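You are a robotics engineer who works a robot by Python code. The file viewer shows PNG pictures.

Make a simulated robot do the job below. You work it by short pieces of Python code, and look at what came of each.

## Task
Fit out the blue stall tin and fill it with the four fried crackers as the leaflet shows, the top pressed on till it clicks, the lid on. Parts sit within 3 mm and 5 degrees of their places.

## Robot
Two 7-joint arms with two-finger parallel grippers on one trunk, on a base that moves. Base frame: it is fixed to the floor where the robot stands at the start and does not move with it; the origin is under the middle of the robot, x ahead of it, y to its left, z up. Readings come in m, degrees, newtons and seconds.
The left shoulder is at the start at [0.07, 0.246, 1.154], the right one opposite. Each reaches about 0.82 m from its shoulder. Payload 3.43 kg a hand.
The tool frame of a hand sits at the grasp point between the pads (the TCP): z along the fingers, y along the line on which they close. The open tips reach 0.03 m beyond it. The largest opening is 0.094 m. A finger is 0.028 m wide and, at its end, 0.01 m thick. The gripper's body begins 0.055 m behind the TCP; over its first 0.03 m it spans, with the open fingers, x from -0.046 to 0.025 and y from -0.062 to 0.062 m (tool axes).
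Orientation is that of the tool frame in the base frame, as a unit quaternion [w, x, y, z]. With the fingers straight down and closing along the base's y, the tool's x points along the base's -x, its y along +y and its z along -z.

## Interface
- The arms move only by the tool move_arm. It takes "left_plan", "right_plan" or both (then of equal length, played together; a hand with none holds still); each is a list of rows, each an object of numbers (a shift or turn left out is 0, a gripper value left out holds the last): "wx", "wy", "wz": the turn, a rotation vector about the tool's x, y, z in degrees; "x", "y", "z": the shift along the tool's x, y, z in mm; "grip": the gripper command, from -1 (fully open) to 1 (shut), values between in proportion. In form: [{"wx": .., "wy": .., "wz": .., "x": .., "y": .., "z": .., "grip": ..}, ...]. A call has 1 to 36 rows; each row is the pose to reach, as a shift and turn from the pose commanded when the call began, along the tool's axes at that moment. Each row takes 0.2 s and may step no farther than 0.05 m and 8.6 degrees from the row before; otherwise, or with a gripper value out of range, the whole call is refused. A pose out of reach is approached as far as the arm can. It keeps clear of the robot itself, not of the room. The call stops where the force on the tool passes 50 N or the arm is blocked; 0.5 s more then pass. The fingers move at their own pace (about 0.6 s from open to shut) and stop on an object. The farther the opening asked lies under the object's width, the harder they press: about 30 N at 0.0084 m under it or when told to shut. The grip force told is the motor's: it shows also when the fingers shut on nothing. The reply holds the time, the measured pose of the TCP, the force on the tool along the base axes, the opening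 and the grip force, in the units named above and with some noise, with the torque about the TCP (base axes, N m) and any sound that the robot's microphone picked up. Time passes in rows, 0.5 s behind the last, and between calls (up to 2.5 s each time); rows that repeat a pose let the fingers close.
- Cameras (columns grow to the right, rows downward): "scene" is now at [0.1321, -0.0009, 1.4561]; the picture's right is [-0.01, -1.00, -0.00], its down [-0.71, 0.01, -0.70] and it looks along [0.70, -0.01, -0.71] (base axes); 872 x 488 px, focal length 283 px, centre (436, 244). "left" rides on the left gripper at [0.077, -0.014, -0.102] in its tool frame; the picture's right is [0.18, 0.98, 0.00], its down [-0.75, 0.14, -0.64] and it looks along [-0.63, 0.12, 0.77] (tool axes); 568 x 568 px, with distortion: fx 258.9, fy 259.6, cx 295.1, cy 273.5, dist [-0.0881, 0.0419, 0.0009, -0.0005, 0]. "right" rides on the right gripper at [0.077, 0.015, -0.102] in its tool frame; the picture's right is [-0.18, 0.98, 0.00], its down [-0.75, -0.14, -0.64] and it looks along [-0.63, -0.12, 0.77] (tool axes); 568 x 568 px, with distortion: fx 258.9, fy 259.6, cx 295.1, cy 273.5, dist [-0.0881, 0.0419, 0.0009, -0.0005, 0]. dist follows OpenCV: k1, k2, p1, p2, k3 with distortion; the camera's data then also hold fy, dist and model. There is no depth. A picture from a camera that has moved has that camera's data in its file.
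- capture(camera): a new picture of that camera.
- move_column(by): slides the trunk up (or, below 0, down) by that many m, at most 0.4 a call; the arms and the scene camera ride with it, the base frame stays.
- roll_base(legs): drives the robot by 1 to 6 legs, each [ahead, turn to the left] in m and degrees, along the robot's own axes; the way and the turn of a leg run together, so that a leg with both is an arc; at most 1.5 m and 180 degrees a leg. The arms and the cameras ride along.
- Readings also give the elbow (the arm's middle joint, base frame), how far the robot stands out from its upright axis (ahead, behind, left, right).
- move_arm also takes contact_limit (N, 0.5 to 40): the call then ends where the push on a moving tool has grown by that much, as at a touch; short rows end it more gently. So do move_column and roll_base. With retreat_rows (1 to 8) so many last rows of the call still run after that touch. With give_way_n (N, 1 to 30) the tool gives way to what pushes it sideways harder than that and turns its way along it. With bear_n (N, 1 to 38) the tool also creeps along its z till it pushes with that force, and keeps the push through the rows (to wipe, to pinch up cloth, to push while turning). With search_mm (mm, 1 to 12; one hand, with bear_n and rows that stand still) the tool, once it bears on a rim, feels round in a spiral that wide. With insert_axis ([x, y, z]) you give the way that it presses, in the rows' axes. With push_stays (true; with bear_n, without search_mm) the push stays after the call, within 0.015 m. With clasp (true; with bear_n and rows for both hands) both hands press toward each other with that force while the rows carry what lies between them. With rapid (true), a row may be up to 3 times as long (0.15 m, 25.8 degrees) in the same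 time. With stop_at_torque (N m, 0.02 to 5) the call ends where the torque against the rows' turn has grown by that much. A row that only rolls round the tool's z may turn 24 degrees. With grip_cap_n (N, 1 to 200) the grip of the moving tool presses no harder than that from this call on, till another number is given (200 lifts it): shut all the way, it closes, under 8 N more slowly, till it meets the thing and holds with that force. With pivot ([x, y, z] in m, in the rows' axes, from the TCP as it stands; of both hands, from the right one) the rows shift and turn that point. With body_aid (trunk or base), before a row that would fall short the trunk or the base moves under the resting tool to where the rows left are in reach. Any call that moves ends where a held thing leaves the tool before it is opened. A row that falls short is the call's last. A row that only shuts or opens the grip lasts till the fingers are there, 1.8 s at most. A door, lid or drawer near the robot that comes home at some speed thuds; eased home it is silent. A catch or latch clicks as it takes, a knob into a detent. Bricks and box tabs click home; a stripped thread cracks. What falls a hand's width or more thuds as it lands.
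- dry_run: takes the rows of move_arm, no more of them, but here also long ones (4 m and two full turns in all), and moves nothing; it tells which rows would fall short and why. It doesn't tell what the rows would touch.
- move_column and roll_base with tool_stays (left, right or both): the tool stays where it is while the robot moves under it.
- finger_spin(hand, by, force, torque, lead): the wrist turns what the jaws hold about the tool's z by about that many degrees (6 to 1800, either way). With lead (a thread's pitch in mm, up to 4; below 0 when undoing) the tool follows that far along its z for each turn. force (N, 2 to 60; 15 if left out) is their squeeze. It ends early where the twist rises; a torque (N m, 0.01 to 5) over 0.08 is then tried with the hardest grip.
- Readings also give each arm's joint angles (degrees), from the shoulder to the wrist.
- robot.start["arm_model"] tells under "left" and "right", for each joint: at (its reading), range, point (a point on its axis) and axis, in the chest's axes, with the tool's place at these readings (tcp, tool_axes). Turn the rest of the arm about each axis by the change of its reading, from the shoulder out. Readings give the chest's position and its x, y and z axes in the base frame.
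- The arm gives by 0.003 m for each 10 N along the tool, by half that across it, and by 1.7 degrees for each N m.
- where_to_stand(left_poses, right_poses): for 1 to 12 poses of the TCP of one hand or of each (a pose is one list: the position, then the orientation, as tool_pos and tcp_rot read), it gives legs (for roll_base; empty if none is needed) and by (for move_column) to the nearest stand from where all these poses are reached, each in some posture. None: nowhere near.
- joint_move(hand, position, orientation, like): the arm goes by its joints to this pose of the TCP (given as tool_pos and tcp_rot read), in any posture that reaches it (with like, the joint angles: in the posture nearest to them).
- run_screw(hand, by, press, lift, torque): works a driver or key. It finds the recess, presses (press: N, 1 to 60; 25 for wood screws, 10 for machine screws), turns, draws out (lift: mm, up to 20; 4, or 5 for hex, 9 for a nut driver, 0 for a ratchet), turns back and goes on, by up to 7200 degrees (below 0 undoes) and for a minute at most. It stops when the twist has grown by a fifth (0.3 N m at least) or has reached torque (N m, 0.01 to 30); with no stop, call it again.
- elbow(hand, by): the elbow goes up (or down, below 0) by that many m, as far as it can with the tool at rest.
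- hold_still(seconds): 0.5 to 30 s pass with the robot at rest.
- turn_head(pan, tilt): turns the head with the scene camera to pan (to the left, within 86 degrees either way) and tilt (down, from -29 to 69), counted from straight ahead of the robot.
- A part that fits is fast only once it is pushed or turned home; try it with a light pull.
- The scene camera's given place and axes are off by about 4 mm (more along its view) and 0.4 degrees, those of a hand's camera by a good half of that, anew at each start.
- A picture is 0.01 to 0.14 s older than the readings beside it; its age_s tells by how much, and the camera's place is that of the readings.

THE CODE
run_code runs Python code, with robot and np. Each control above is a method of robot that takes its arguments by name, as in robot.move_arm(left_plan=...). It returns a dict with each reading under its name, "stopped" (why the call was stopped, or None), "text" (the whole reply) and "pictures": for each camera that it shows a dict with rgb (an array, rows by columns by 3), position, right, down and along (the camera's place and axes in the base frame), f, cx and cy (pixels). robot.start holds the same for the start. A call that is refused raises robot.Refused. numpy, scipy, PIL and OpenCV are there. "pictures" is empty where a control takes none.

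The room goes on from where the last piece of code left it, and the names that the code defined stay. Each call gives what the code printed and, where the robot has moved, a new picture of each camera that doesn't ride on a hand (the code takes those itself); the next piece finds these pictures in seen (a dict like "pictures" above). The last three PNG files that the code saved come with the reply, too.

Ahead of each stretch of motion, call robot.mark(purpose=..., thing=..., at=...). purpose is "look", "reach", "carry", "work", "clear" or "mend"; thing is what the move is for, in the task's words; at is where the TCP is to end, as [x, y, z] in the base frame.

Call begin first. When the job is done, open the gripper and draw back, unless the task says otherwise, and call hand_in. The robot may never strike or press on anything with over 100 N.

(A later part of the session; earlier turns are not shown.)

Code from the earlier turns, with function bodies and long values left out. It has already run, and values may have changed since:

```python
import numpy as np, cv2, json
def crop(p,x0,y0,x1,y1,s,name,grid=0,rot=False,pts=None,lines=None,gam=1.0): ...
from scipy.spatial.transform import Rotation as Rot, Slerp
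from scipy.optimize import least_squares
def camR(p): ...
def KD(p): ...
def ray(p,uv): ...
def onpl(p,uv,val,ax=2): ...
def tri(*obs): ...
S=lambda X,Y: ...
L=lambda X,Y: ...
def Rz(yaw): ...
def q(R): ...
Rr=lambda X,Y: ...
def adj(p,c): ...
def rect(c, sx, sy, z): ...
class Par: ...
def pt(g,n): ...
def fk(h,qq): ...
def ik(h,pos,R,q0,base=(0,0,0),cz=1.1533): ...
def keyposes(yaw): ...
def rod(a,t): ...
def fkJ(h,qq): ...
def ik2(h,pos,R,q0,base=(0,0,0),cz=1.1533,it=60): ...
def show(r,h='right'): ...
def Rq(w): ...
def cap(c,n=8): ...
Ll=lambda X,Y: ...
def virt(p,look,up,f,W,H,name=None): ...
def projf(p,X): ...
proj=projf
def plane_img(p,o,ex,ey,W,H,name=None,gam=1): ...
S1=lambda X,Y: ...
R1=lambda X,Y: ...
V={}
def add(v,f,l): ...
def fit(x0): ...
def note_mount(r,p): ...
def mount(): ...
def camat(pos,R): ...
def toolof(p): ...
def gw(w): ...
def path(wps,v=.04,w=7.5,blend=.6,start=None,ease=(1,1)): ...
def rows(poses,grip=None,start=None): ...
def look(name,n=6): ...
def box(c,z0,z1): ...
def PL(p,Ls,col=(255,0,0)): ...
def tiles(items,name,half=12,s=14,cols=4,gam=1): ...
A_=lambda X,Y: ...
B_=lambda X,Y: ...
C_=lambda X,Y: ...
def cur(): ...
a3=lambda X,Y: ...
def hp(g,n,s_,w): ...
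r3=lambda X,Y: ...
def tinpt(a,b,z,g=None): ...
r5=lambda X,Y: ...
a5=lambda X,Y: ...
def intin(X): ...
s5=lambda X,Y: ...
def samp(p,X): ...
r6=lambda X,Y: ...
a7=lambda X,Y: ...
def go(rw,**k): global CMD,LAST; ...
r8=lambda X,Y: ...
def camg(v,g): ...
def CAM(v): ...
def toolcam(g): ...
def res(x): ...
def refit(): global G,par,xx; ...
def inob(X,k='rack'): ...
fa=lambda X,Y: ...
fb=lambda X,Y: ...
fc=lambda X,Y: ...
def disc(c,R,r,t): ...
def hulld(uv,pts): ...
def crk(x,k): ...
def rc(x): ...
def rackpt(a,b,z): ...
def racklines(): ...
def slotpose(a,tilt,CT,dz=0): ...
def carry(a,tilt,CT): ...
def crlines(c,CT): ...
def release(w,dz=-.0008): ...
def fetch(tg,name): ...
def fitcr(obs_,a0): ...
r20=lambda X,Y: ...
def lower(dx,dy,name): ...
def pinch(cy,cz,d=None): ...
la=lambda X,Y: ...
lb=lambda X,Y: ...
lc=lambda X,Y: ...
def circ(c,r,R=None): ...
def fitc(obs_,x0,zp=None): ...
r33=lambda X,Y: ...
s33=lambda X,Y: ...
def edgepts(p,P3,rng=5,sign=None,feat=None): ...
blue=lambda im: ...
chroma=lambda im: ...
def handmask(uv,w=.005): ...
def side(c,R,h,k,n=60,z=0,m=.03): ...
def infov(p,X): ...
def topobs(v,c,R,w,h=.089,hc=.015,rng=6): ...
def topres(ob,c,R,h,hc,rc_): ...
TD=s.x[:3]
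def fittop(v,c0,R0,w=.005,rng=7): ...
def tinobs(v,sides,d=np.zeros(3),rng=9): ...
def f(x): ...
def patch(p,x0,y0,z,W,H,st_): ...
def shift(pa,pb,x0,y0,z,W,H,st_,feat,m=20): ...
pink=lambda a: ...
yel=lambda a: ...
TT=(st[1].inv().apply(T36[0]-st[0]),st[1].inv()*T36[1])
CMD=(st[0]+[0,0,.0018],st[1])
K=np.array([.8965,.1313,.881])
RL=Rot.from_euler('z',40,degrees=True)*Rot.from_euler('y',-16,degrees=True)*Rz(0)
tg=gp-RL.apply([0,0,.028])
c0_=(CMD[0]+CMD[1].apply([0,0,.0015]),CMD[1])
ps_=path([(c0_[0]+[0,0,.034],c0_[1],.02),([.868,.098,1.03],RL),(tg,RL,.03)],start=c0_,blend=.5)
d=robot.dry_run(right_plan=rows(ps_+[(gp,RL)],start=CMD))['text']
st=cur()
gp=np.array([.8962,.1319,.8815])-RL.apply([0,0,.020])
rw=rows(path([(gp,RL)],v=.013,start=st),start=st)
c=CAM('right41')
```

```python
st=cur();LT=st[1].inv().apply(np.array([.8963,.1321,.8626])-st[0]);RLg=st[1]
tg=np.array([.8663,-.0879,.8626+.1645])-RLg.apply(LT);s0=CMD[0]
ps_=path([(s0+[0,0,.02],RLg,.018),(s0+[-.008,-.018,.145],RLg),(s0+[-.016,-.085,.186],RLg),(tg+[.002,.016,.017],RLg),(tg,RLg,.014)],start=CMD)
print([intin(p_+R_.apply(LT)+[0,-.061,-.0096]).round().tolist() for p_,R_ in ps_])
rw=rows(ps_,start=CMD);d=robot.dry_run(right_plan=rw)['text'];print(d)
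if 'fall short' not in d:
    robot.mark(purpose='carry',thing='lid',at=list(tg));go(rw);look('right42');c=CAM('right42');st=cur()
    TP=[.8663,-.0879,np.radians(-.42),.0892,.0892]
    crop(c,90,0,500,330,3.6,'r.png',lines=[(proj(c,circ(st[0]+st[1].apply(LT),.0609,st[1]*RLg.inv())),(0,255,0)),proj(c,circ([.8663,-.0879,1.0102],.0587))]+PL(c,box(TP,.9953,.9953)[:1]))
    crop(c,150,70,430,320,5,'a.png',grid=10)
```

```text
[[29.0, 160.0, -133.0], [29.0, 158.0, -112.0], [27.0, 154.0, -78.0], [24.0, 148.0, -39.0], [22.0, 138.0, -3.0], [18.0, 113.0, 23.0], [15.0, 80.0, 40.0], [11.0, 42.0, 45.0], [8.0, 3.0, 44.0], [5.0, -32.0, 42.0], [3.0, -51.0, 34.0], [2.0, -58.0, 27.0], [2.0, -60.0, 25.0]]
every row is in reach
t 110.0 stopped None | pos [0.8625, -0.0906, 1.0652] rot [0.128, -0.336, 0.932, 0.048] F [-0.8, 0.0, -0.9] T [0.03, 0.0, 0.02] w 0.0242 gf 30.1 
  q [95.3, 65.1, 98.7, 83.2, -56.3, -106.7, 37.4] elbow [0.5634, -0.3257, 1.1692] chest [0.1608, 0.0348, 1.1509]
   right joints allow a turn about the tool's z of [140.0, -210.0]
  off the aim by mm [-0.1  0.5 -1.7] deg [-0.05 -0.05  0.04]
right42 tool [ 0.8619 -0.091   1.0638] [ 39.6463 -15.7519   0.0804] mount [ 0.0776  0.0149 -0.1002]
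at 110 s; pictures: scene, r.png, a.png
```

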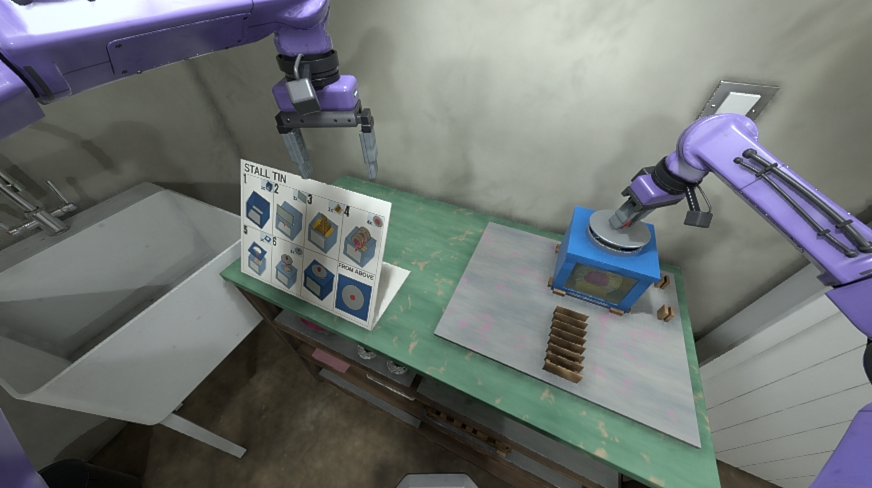

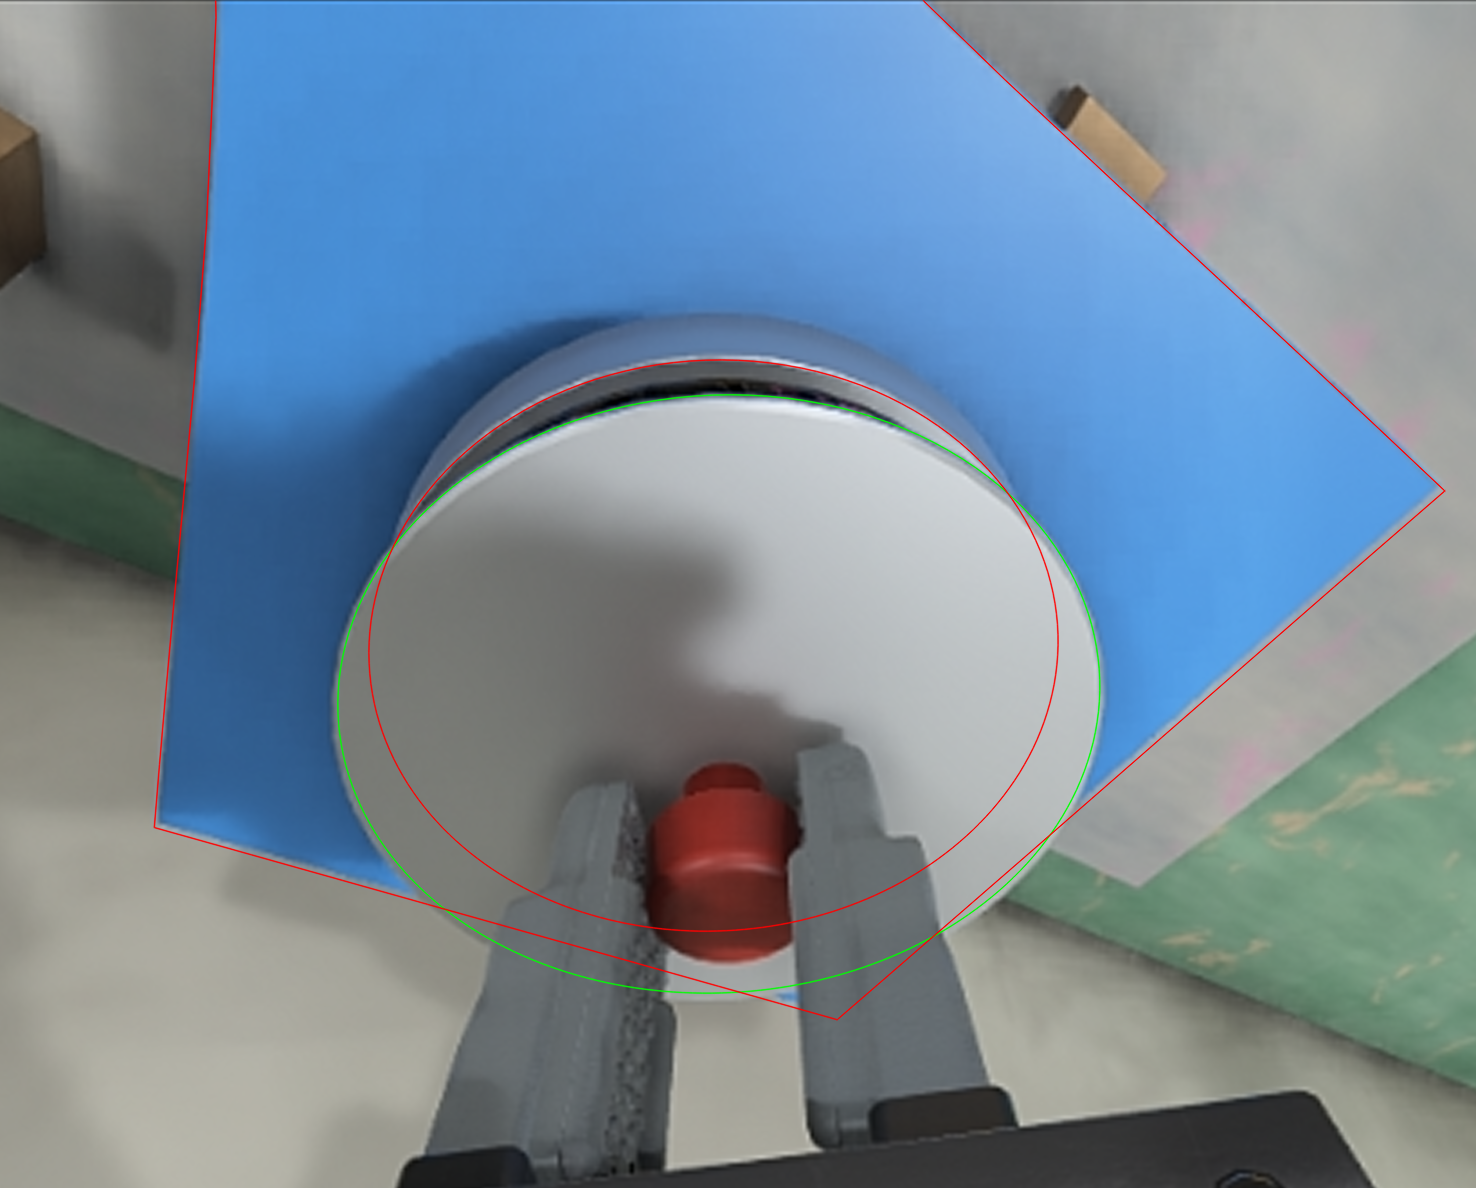

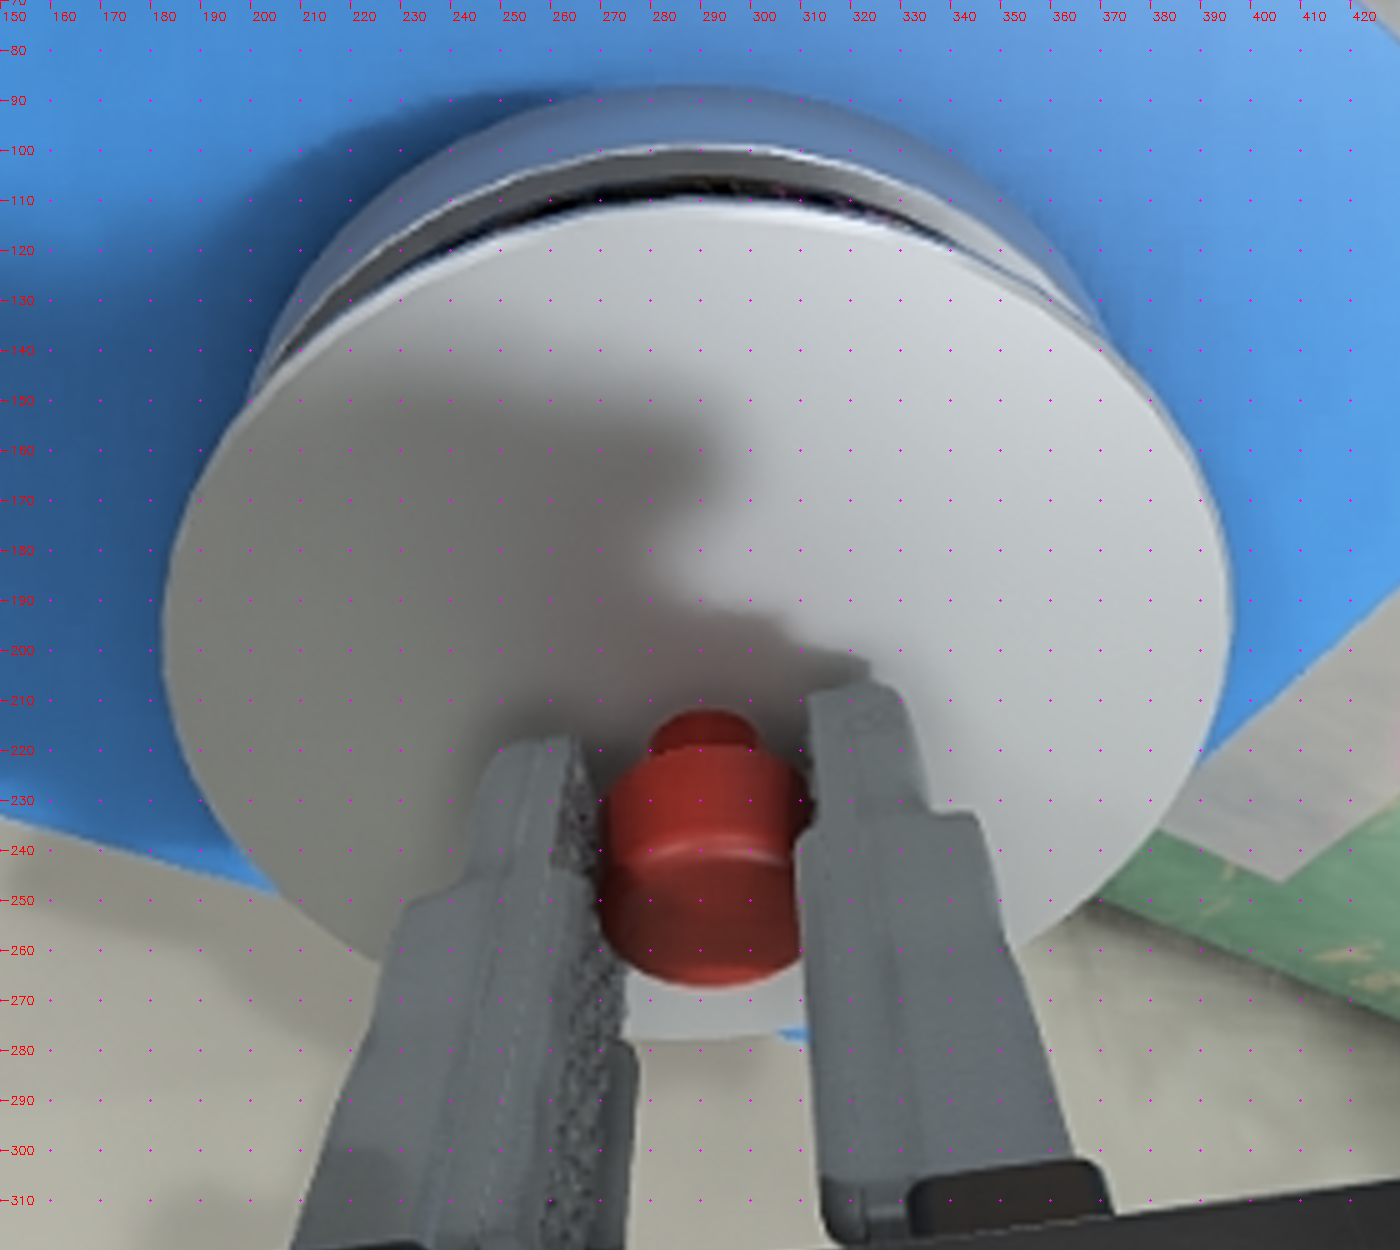

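```python
a42=lambda X,Y:(150+X/5,70+Y/5)
LS=[a42(*a) for a in[(710,195),(500,232),(330,322),(215,455),(161,640),(195,790),(300,912),(370,962),(700,1040),(1040,928),(1160,828),(1233,610),(1190,455),(1085,322),(900,225)]]
def fittop2(v,c0,R0,w):
    p=CAM(v);o={}
    for k in range(4):
        X=side(c0,R0,.0892,k,n=100);X=X[infov(p,X)];e=edgepts(p,X,6,feat=blue)
        if len(e): e=e[handmask(e,w)&(hulld(np.array(LS),e)>10)]
        if len(e)>3: o[k]=np.array([ray(p,a)[1] for a in e])
    ob=(p['position'],o)
    f=lambda y:np.concatenate([a/.0002 for a in topres(ob,c0+y[:3],Rot.from_rotvec(y[3:])*R0,*TD)]+[y[:3]/.01,y[3:]/.05])
    s=least_squares(f,np.zeros(6),loss='cauchy',x_scale=1e-3);y=s.x;c0=c0+y[:3];R0=Rot.from_rotvec(y[3:])*R0
    print('top',c0,R0.as_euler('ZYX',degrees=True),np.median(abs(s.fun))*.2,{k:len(a) for k,a in o.items()});return c0,R0
T42=fittop2('right42',np.array([.8663,-.0879,.9953]),Rot.from_euler('z',-.42,degrees=True),.025)
c=CAM('right42');st=cur();l0=st[0]+st[1].apply(LT);print(l0)
def f(x):
    R=Rot.from_rotvec([x[4],x[5],0]);X=np.vstack([circ(x[:3]+R.apply([0,0,d]),x[3],R) for d in(-.001,.001)])
    return np.r_[hulld(proj(c,X),LS)/.3,(x[2]-l0[2])/.001,x[4:]/.02]
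s=least_squares(f,np.r_[l0,.061,0,0],x_scale=1e-3);print(s.x[:4],np.degrees(s.x[4:]),s.fun.std());L42=s.x
print('shift needed',(T42[0]+T42[1].apply([0,0,.015])-L42[:3])*1000)
```

```text
top [ 0.8662 -0.0878  0.9938] [-0.3579  0.1391 -0.1996] 0.025551747112703693 {0: 79, 1: 23, 2: 39, 3: 60}
[ 0.8663 -0.0874  1.0255]
[ 0.8671 -0.0872  1.0255  0.0616] [-0.3741  0.0725] 1.3182197828832802
shift needed [ -0.8765  -0.5991 -16.7511]
at 110 s; pictures: none, as the robot has not moved
```

```python
st=cur();p1=st[0]+[-.0008,-.0005,0]
zs=-np.array([1.5,3,4.5,6,8,10,12,13.5,15,16.5,18,19.5,21])/1000
robot.mark(purpose='carry',thing='lid',at=list(p1+[0,0,-.0155]))
go(rows([(p1+[0,0,z],st[1]) for z in zs],start=st),contact_limit=4);look('right43');c=CAM('right43')
T43=fittop2('right43',T42[0],T42[1],.025);st=cur();print(st[0]+st[1].apply(LT)+L42[:3]-l0-T43[0])
crop(c,90,0,500,330,3.4,'r.png')
V['scene43']=('scene',cap('scene'));crop(CAM('scene43'),540,170,720,330,6,'s.png')
```

```text
t 113.1 stopped stopped in row 13 (right hand): the force on the tool changed by as much as was asked; the commanded pose now lies on the row's line, as far along as the tool got | pos [0.8612, -0.0918, 1.0494] rot [0.128, -0.336, 0.932, 0.047] F [-0.1, 0.4, 0.3] T [0.04, 0.02, 0.03] w 0.0242 gf 30.7 
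  q [94.2, 65.9, 97.7, 84.3, -57.9, -103.6, 36.1] elbow [0.5626, -0.3283, 1.1661] chest [0.1605, 0.0348, 1.1508]
   right joints allow a turn about the tool's z of [140.0, -210.0]
   stopped in row 13 (right hand) the force on the tool changed by as much as was asked; the commanded pose now lies on the row's line, as far along as the tool got
  off the aim by mm [0.7 0.7 5.1] deg [ 0.07 -0.06  0.02]
right43 tool [ 0.8619 -0.0912  1.0493] [ 39.6118 -15.8276   0.1484] mount [ 0.0759  0.0147 -0.1008]
top [ 0.8666 -0.0876  0.9953] [-0.3515  0.218  -0.1767] 0.038636846526010626 {0: 80, 1: 35, 2: 58, 3: 63}
[0.0005 0.0003 0.0157]
at 113 s; pictures: scene, r.png, s.png
```

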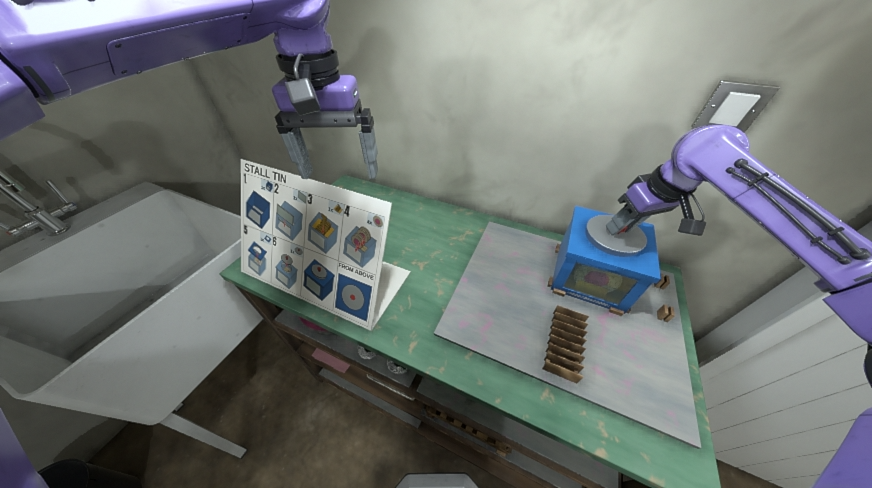

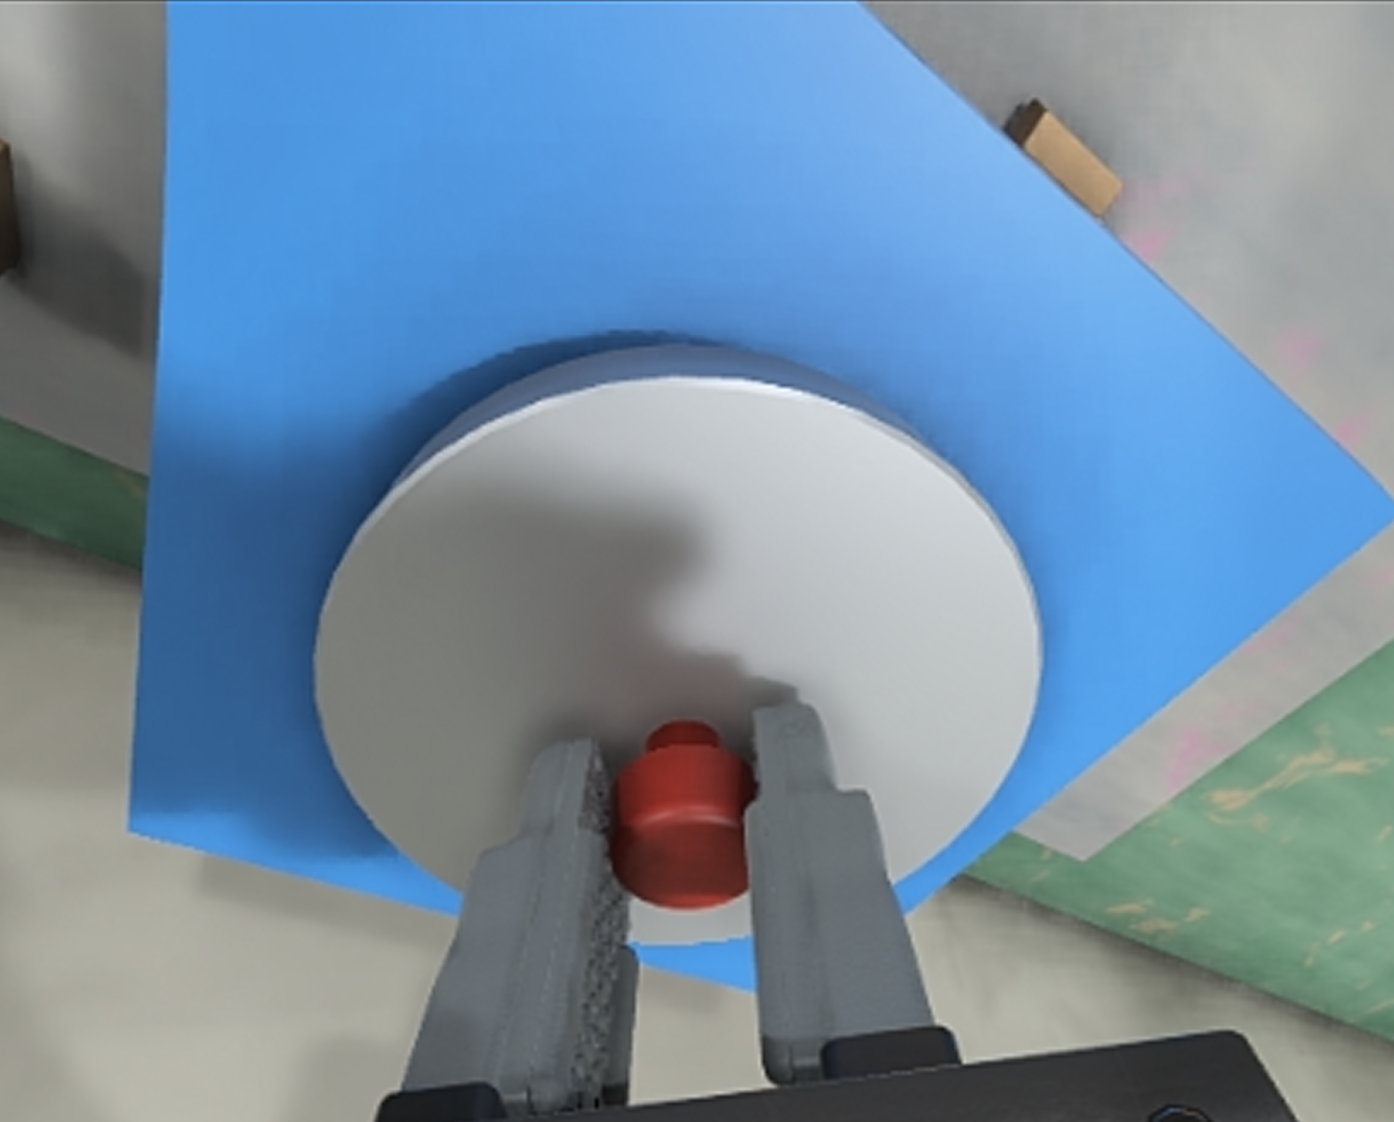

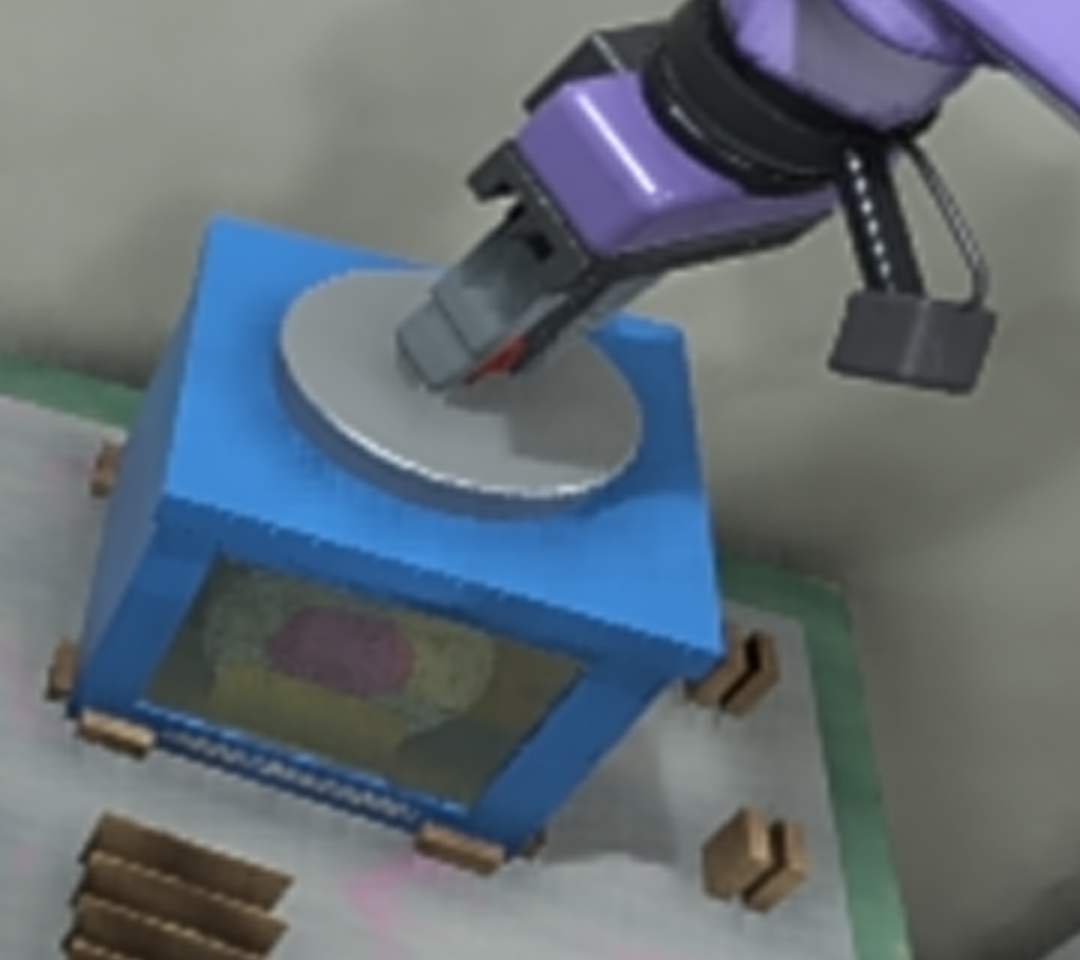

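```python
st=cur();robot.mark(purpose='work',thing='lid',at=list(st[0]+[0,0,-.001]))
go(rows([(st[0]+[0,0,-z/1000],st[1]) for z in(2,4,5.5,7)],start=st),contact_limit=20);look('right44')
T44=fittop2('right44',T43[0],T43[1],.025);st=cur();print(st[0]+st[1].apply(LT)+L42[:3]-l0-T44[0])
```

```text
t 114.2 stopped None | pos [0.861, -0.0919, 1.0494] rot [0.132, -0.335, 0.932, 0.048] F [2.0, -0.8, 12.4] T [0.04, -0.08, 0.03] w 0.0242 gf 29.9 
  q [94.1, 66.0, 97.6, 84.4, -58.3, -102.9, 35.7] elbow [0.5659, -0.3296, 1.1659] chest [0.1586, 0.0362, 1.1497]
   right joints allow a turn about the tool's z of [140.0, -210.0]
  off the aim by mm [-0.4 -1.5  6.5] deg [ 0.28 -0.32 -0.07]
right44 tool [ 0.8614 -0.0927  1.0487] [ 39.5353 -16.2563   0.1642] mount [ 0.077   0.0136 -0.1007]
top [ 0.8663 -0.0889  0.9948] [-0.4304  0.1943 -0.0726] 0.0401497988204505 {0: 81, 1: 34, 2: 50, 3: 65}
[0.0006 0.0003 0.0157]
at 114 s; pictures: scene
```

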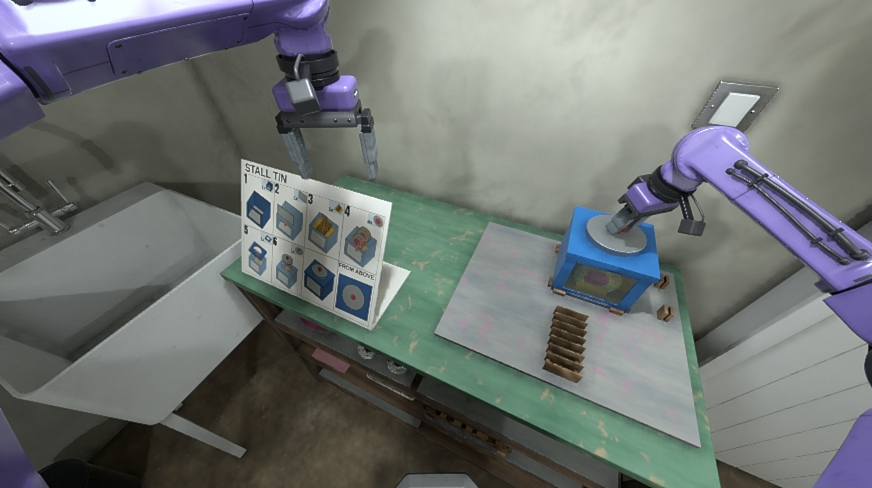

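```python
st=cur();CMD=(st[0]+[0,0,-.0066],st[1]);end=np.array([.76,-.19,1.15])
robot.mark(purpose='clear',thing='lid',at=list(end))
rw=rows([(st[0]+[0,0,-.003],st[1]),(st[0]+[0,0,-.0003],st[1])],start=CMD);rw.append(dict(rw[-1],grip=gw(.05)))
s1=(st[0],st[1])
rw+=rows(path([(st[0]-st[1].apply([0,0,.04]),st[1],.025),(end,st[1])],start=s1),start=CMD,grip=lambda i,n:-1 if i>=2 else None)
go(rw);look('right45');c=CAM('right45')
crop(c,60,0,540,340,3,'r.png',lines=[(proj(c,circ([.8663,-.0879,1.011],.0615)),(0,255,0))]+PL(c,box(TP,.9953,.9953)[:1]))
V['scene45']=('scene',cap('scene'));crop(CAM('scene45'),500,160,740,400,5,'s.png')
```

```text
t 117.0 stopped None | pos [0.7601, -0.1877, 1.1512] rot [0.129, -0.336, 0.932, 0.047] F [0.2, 0.4, -0.9] T [0.0, -0.03, 0.02] w 0.0939 gf 0.2 
  q [111.8, 85.9, 97.5, 102.3, -36.6, -128.2, 49.2] elbow [0.4857, -0.3993, 1.1766] chest [0.1599, 0.0351, 1.15]
   right joints allow a turn about the tool's z of [120.0, -220.0]
  off the aim by mm [-0.2  1.4  2.1] deg [-0.25  0.36  0.  ]
right45 tool [ 0.7598 -0.1886  1.152 ] [ 39.53   -15.8187   0.1988] mount [ 0.0771  0.0141 -0.1024]
at 117 s; pictures: scene, r.png, s.png
```

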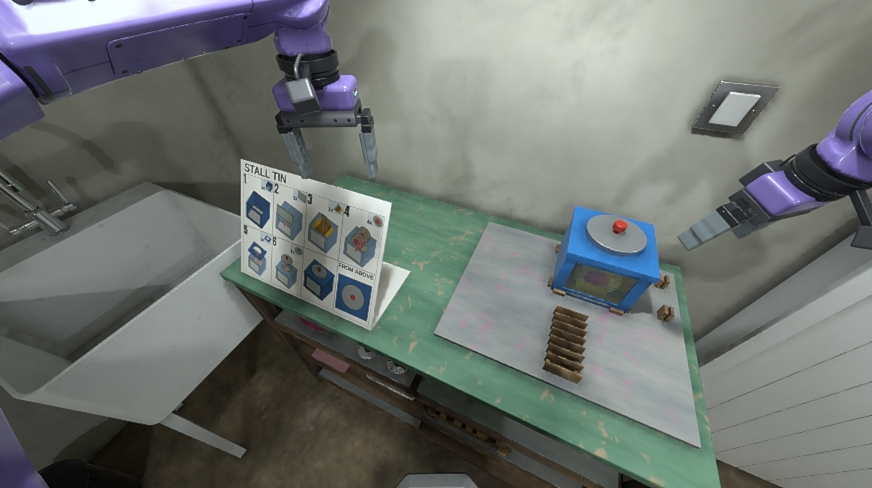

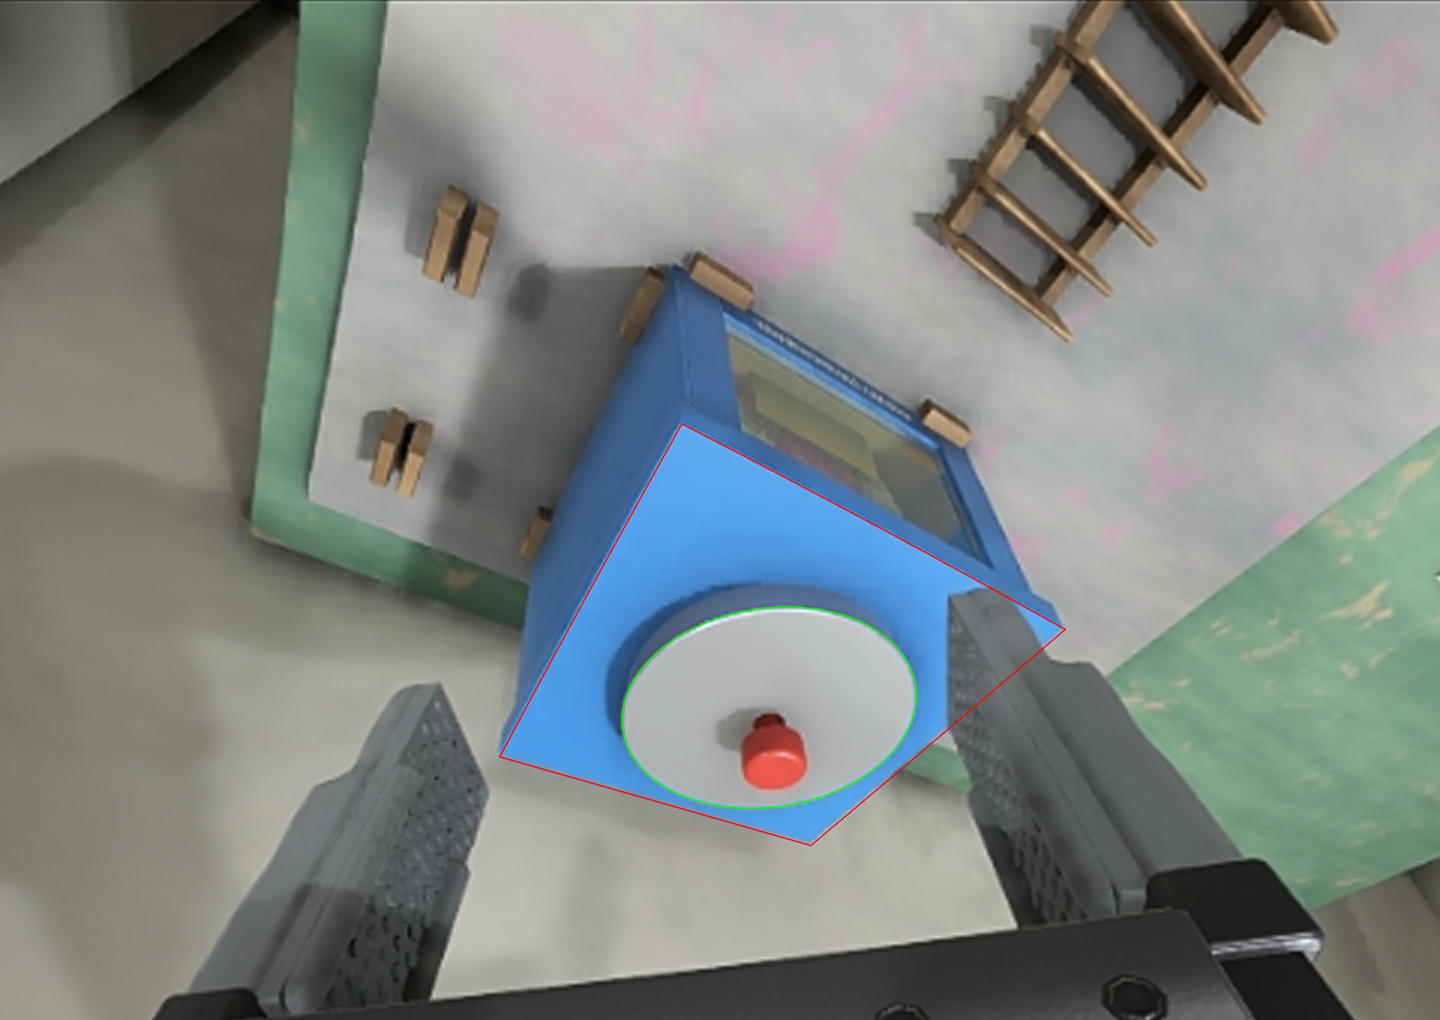

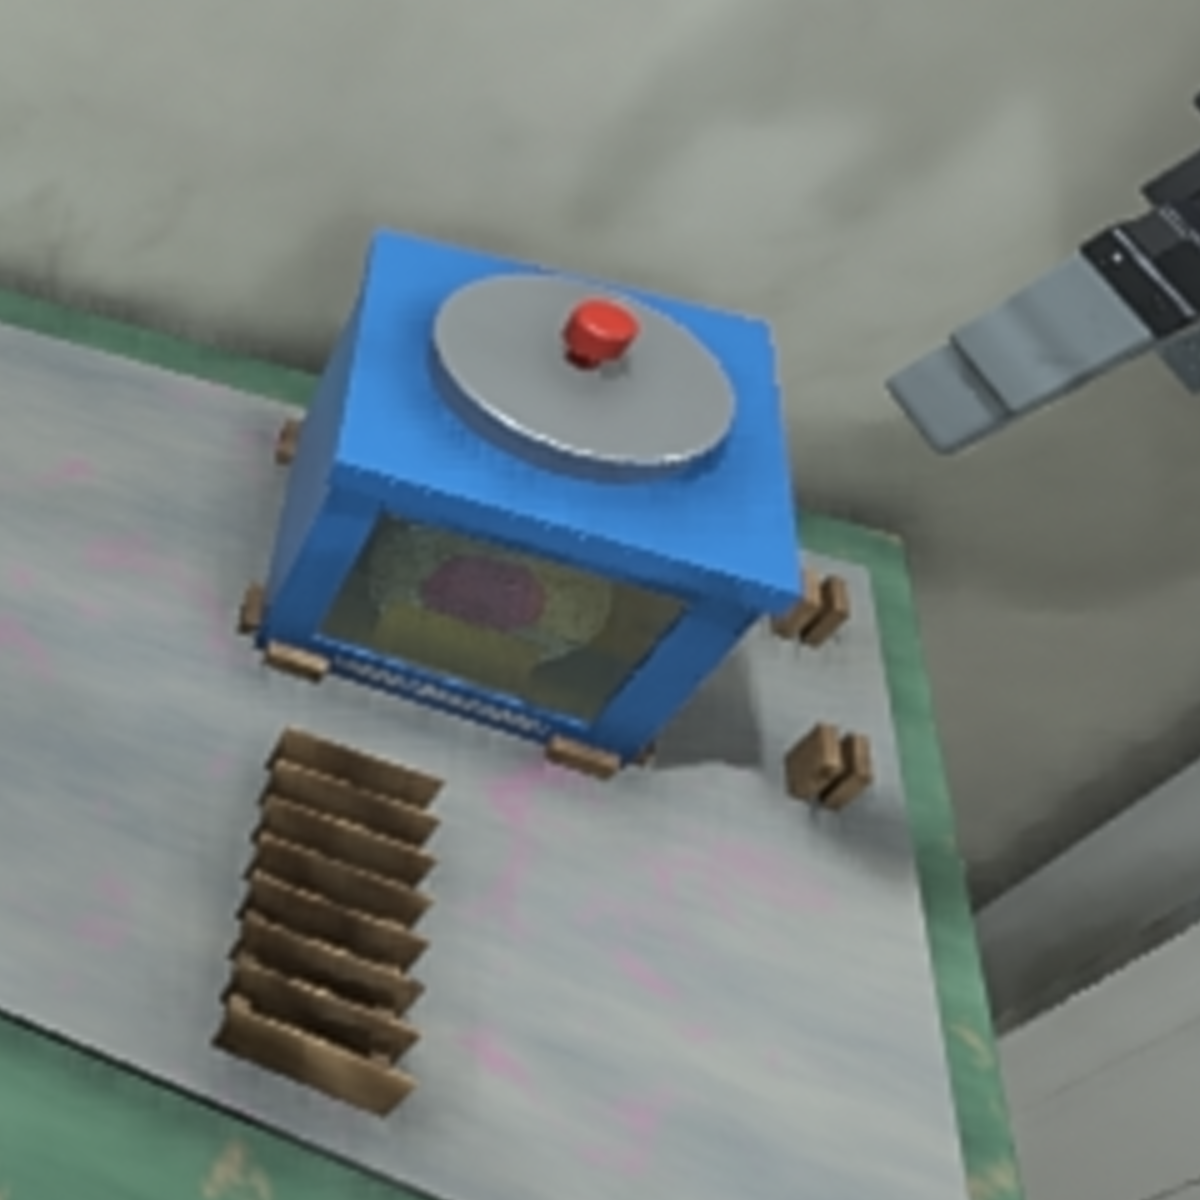

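Request:
hand_in()

```text
Handed in.
```

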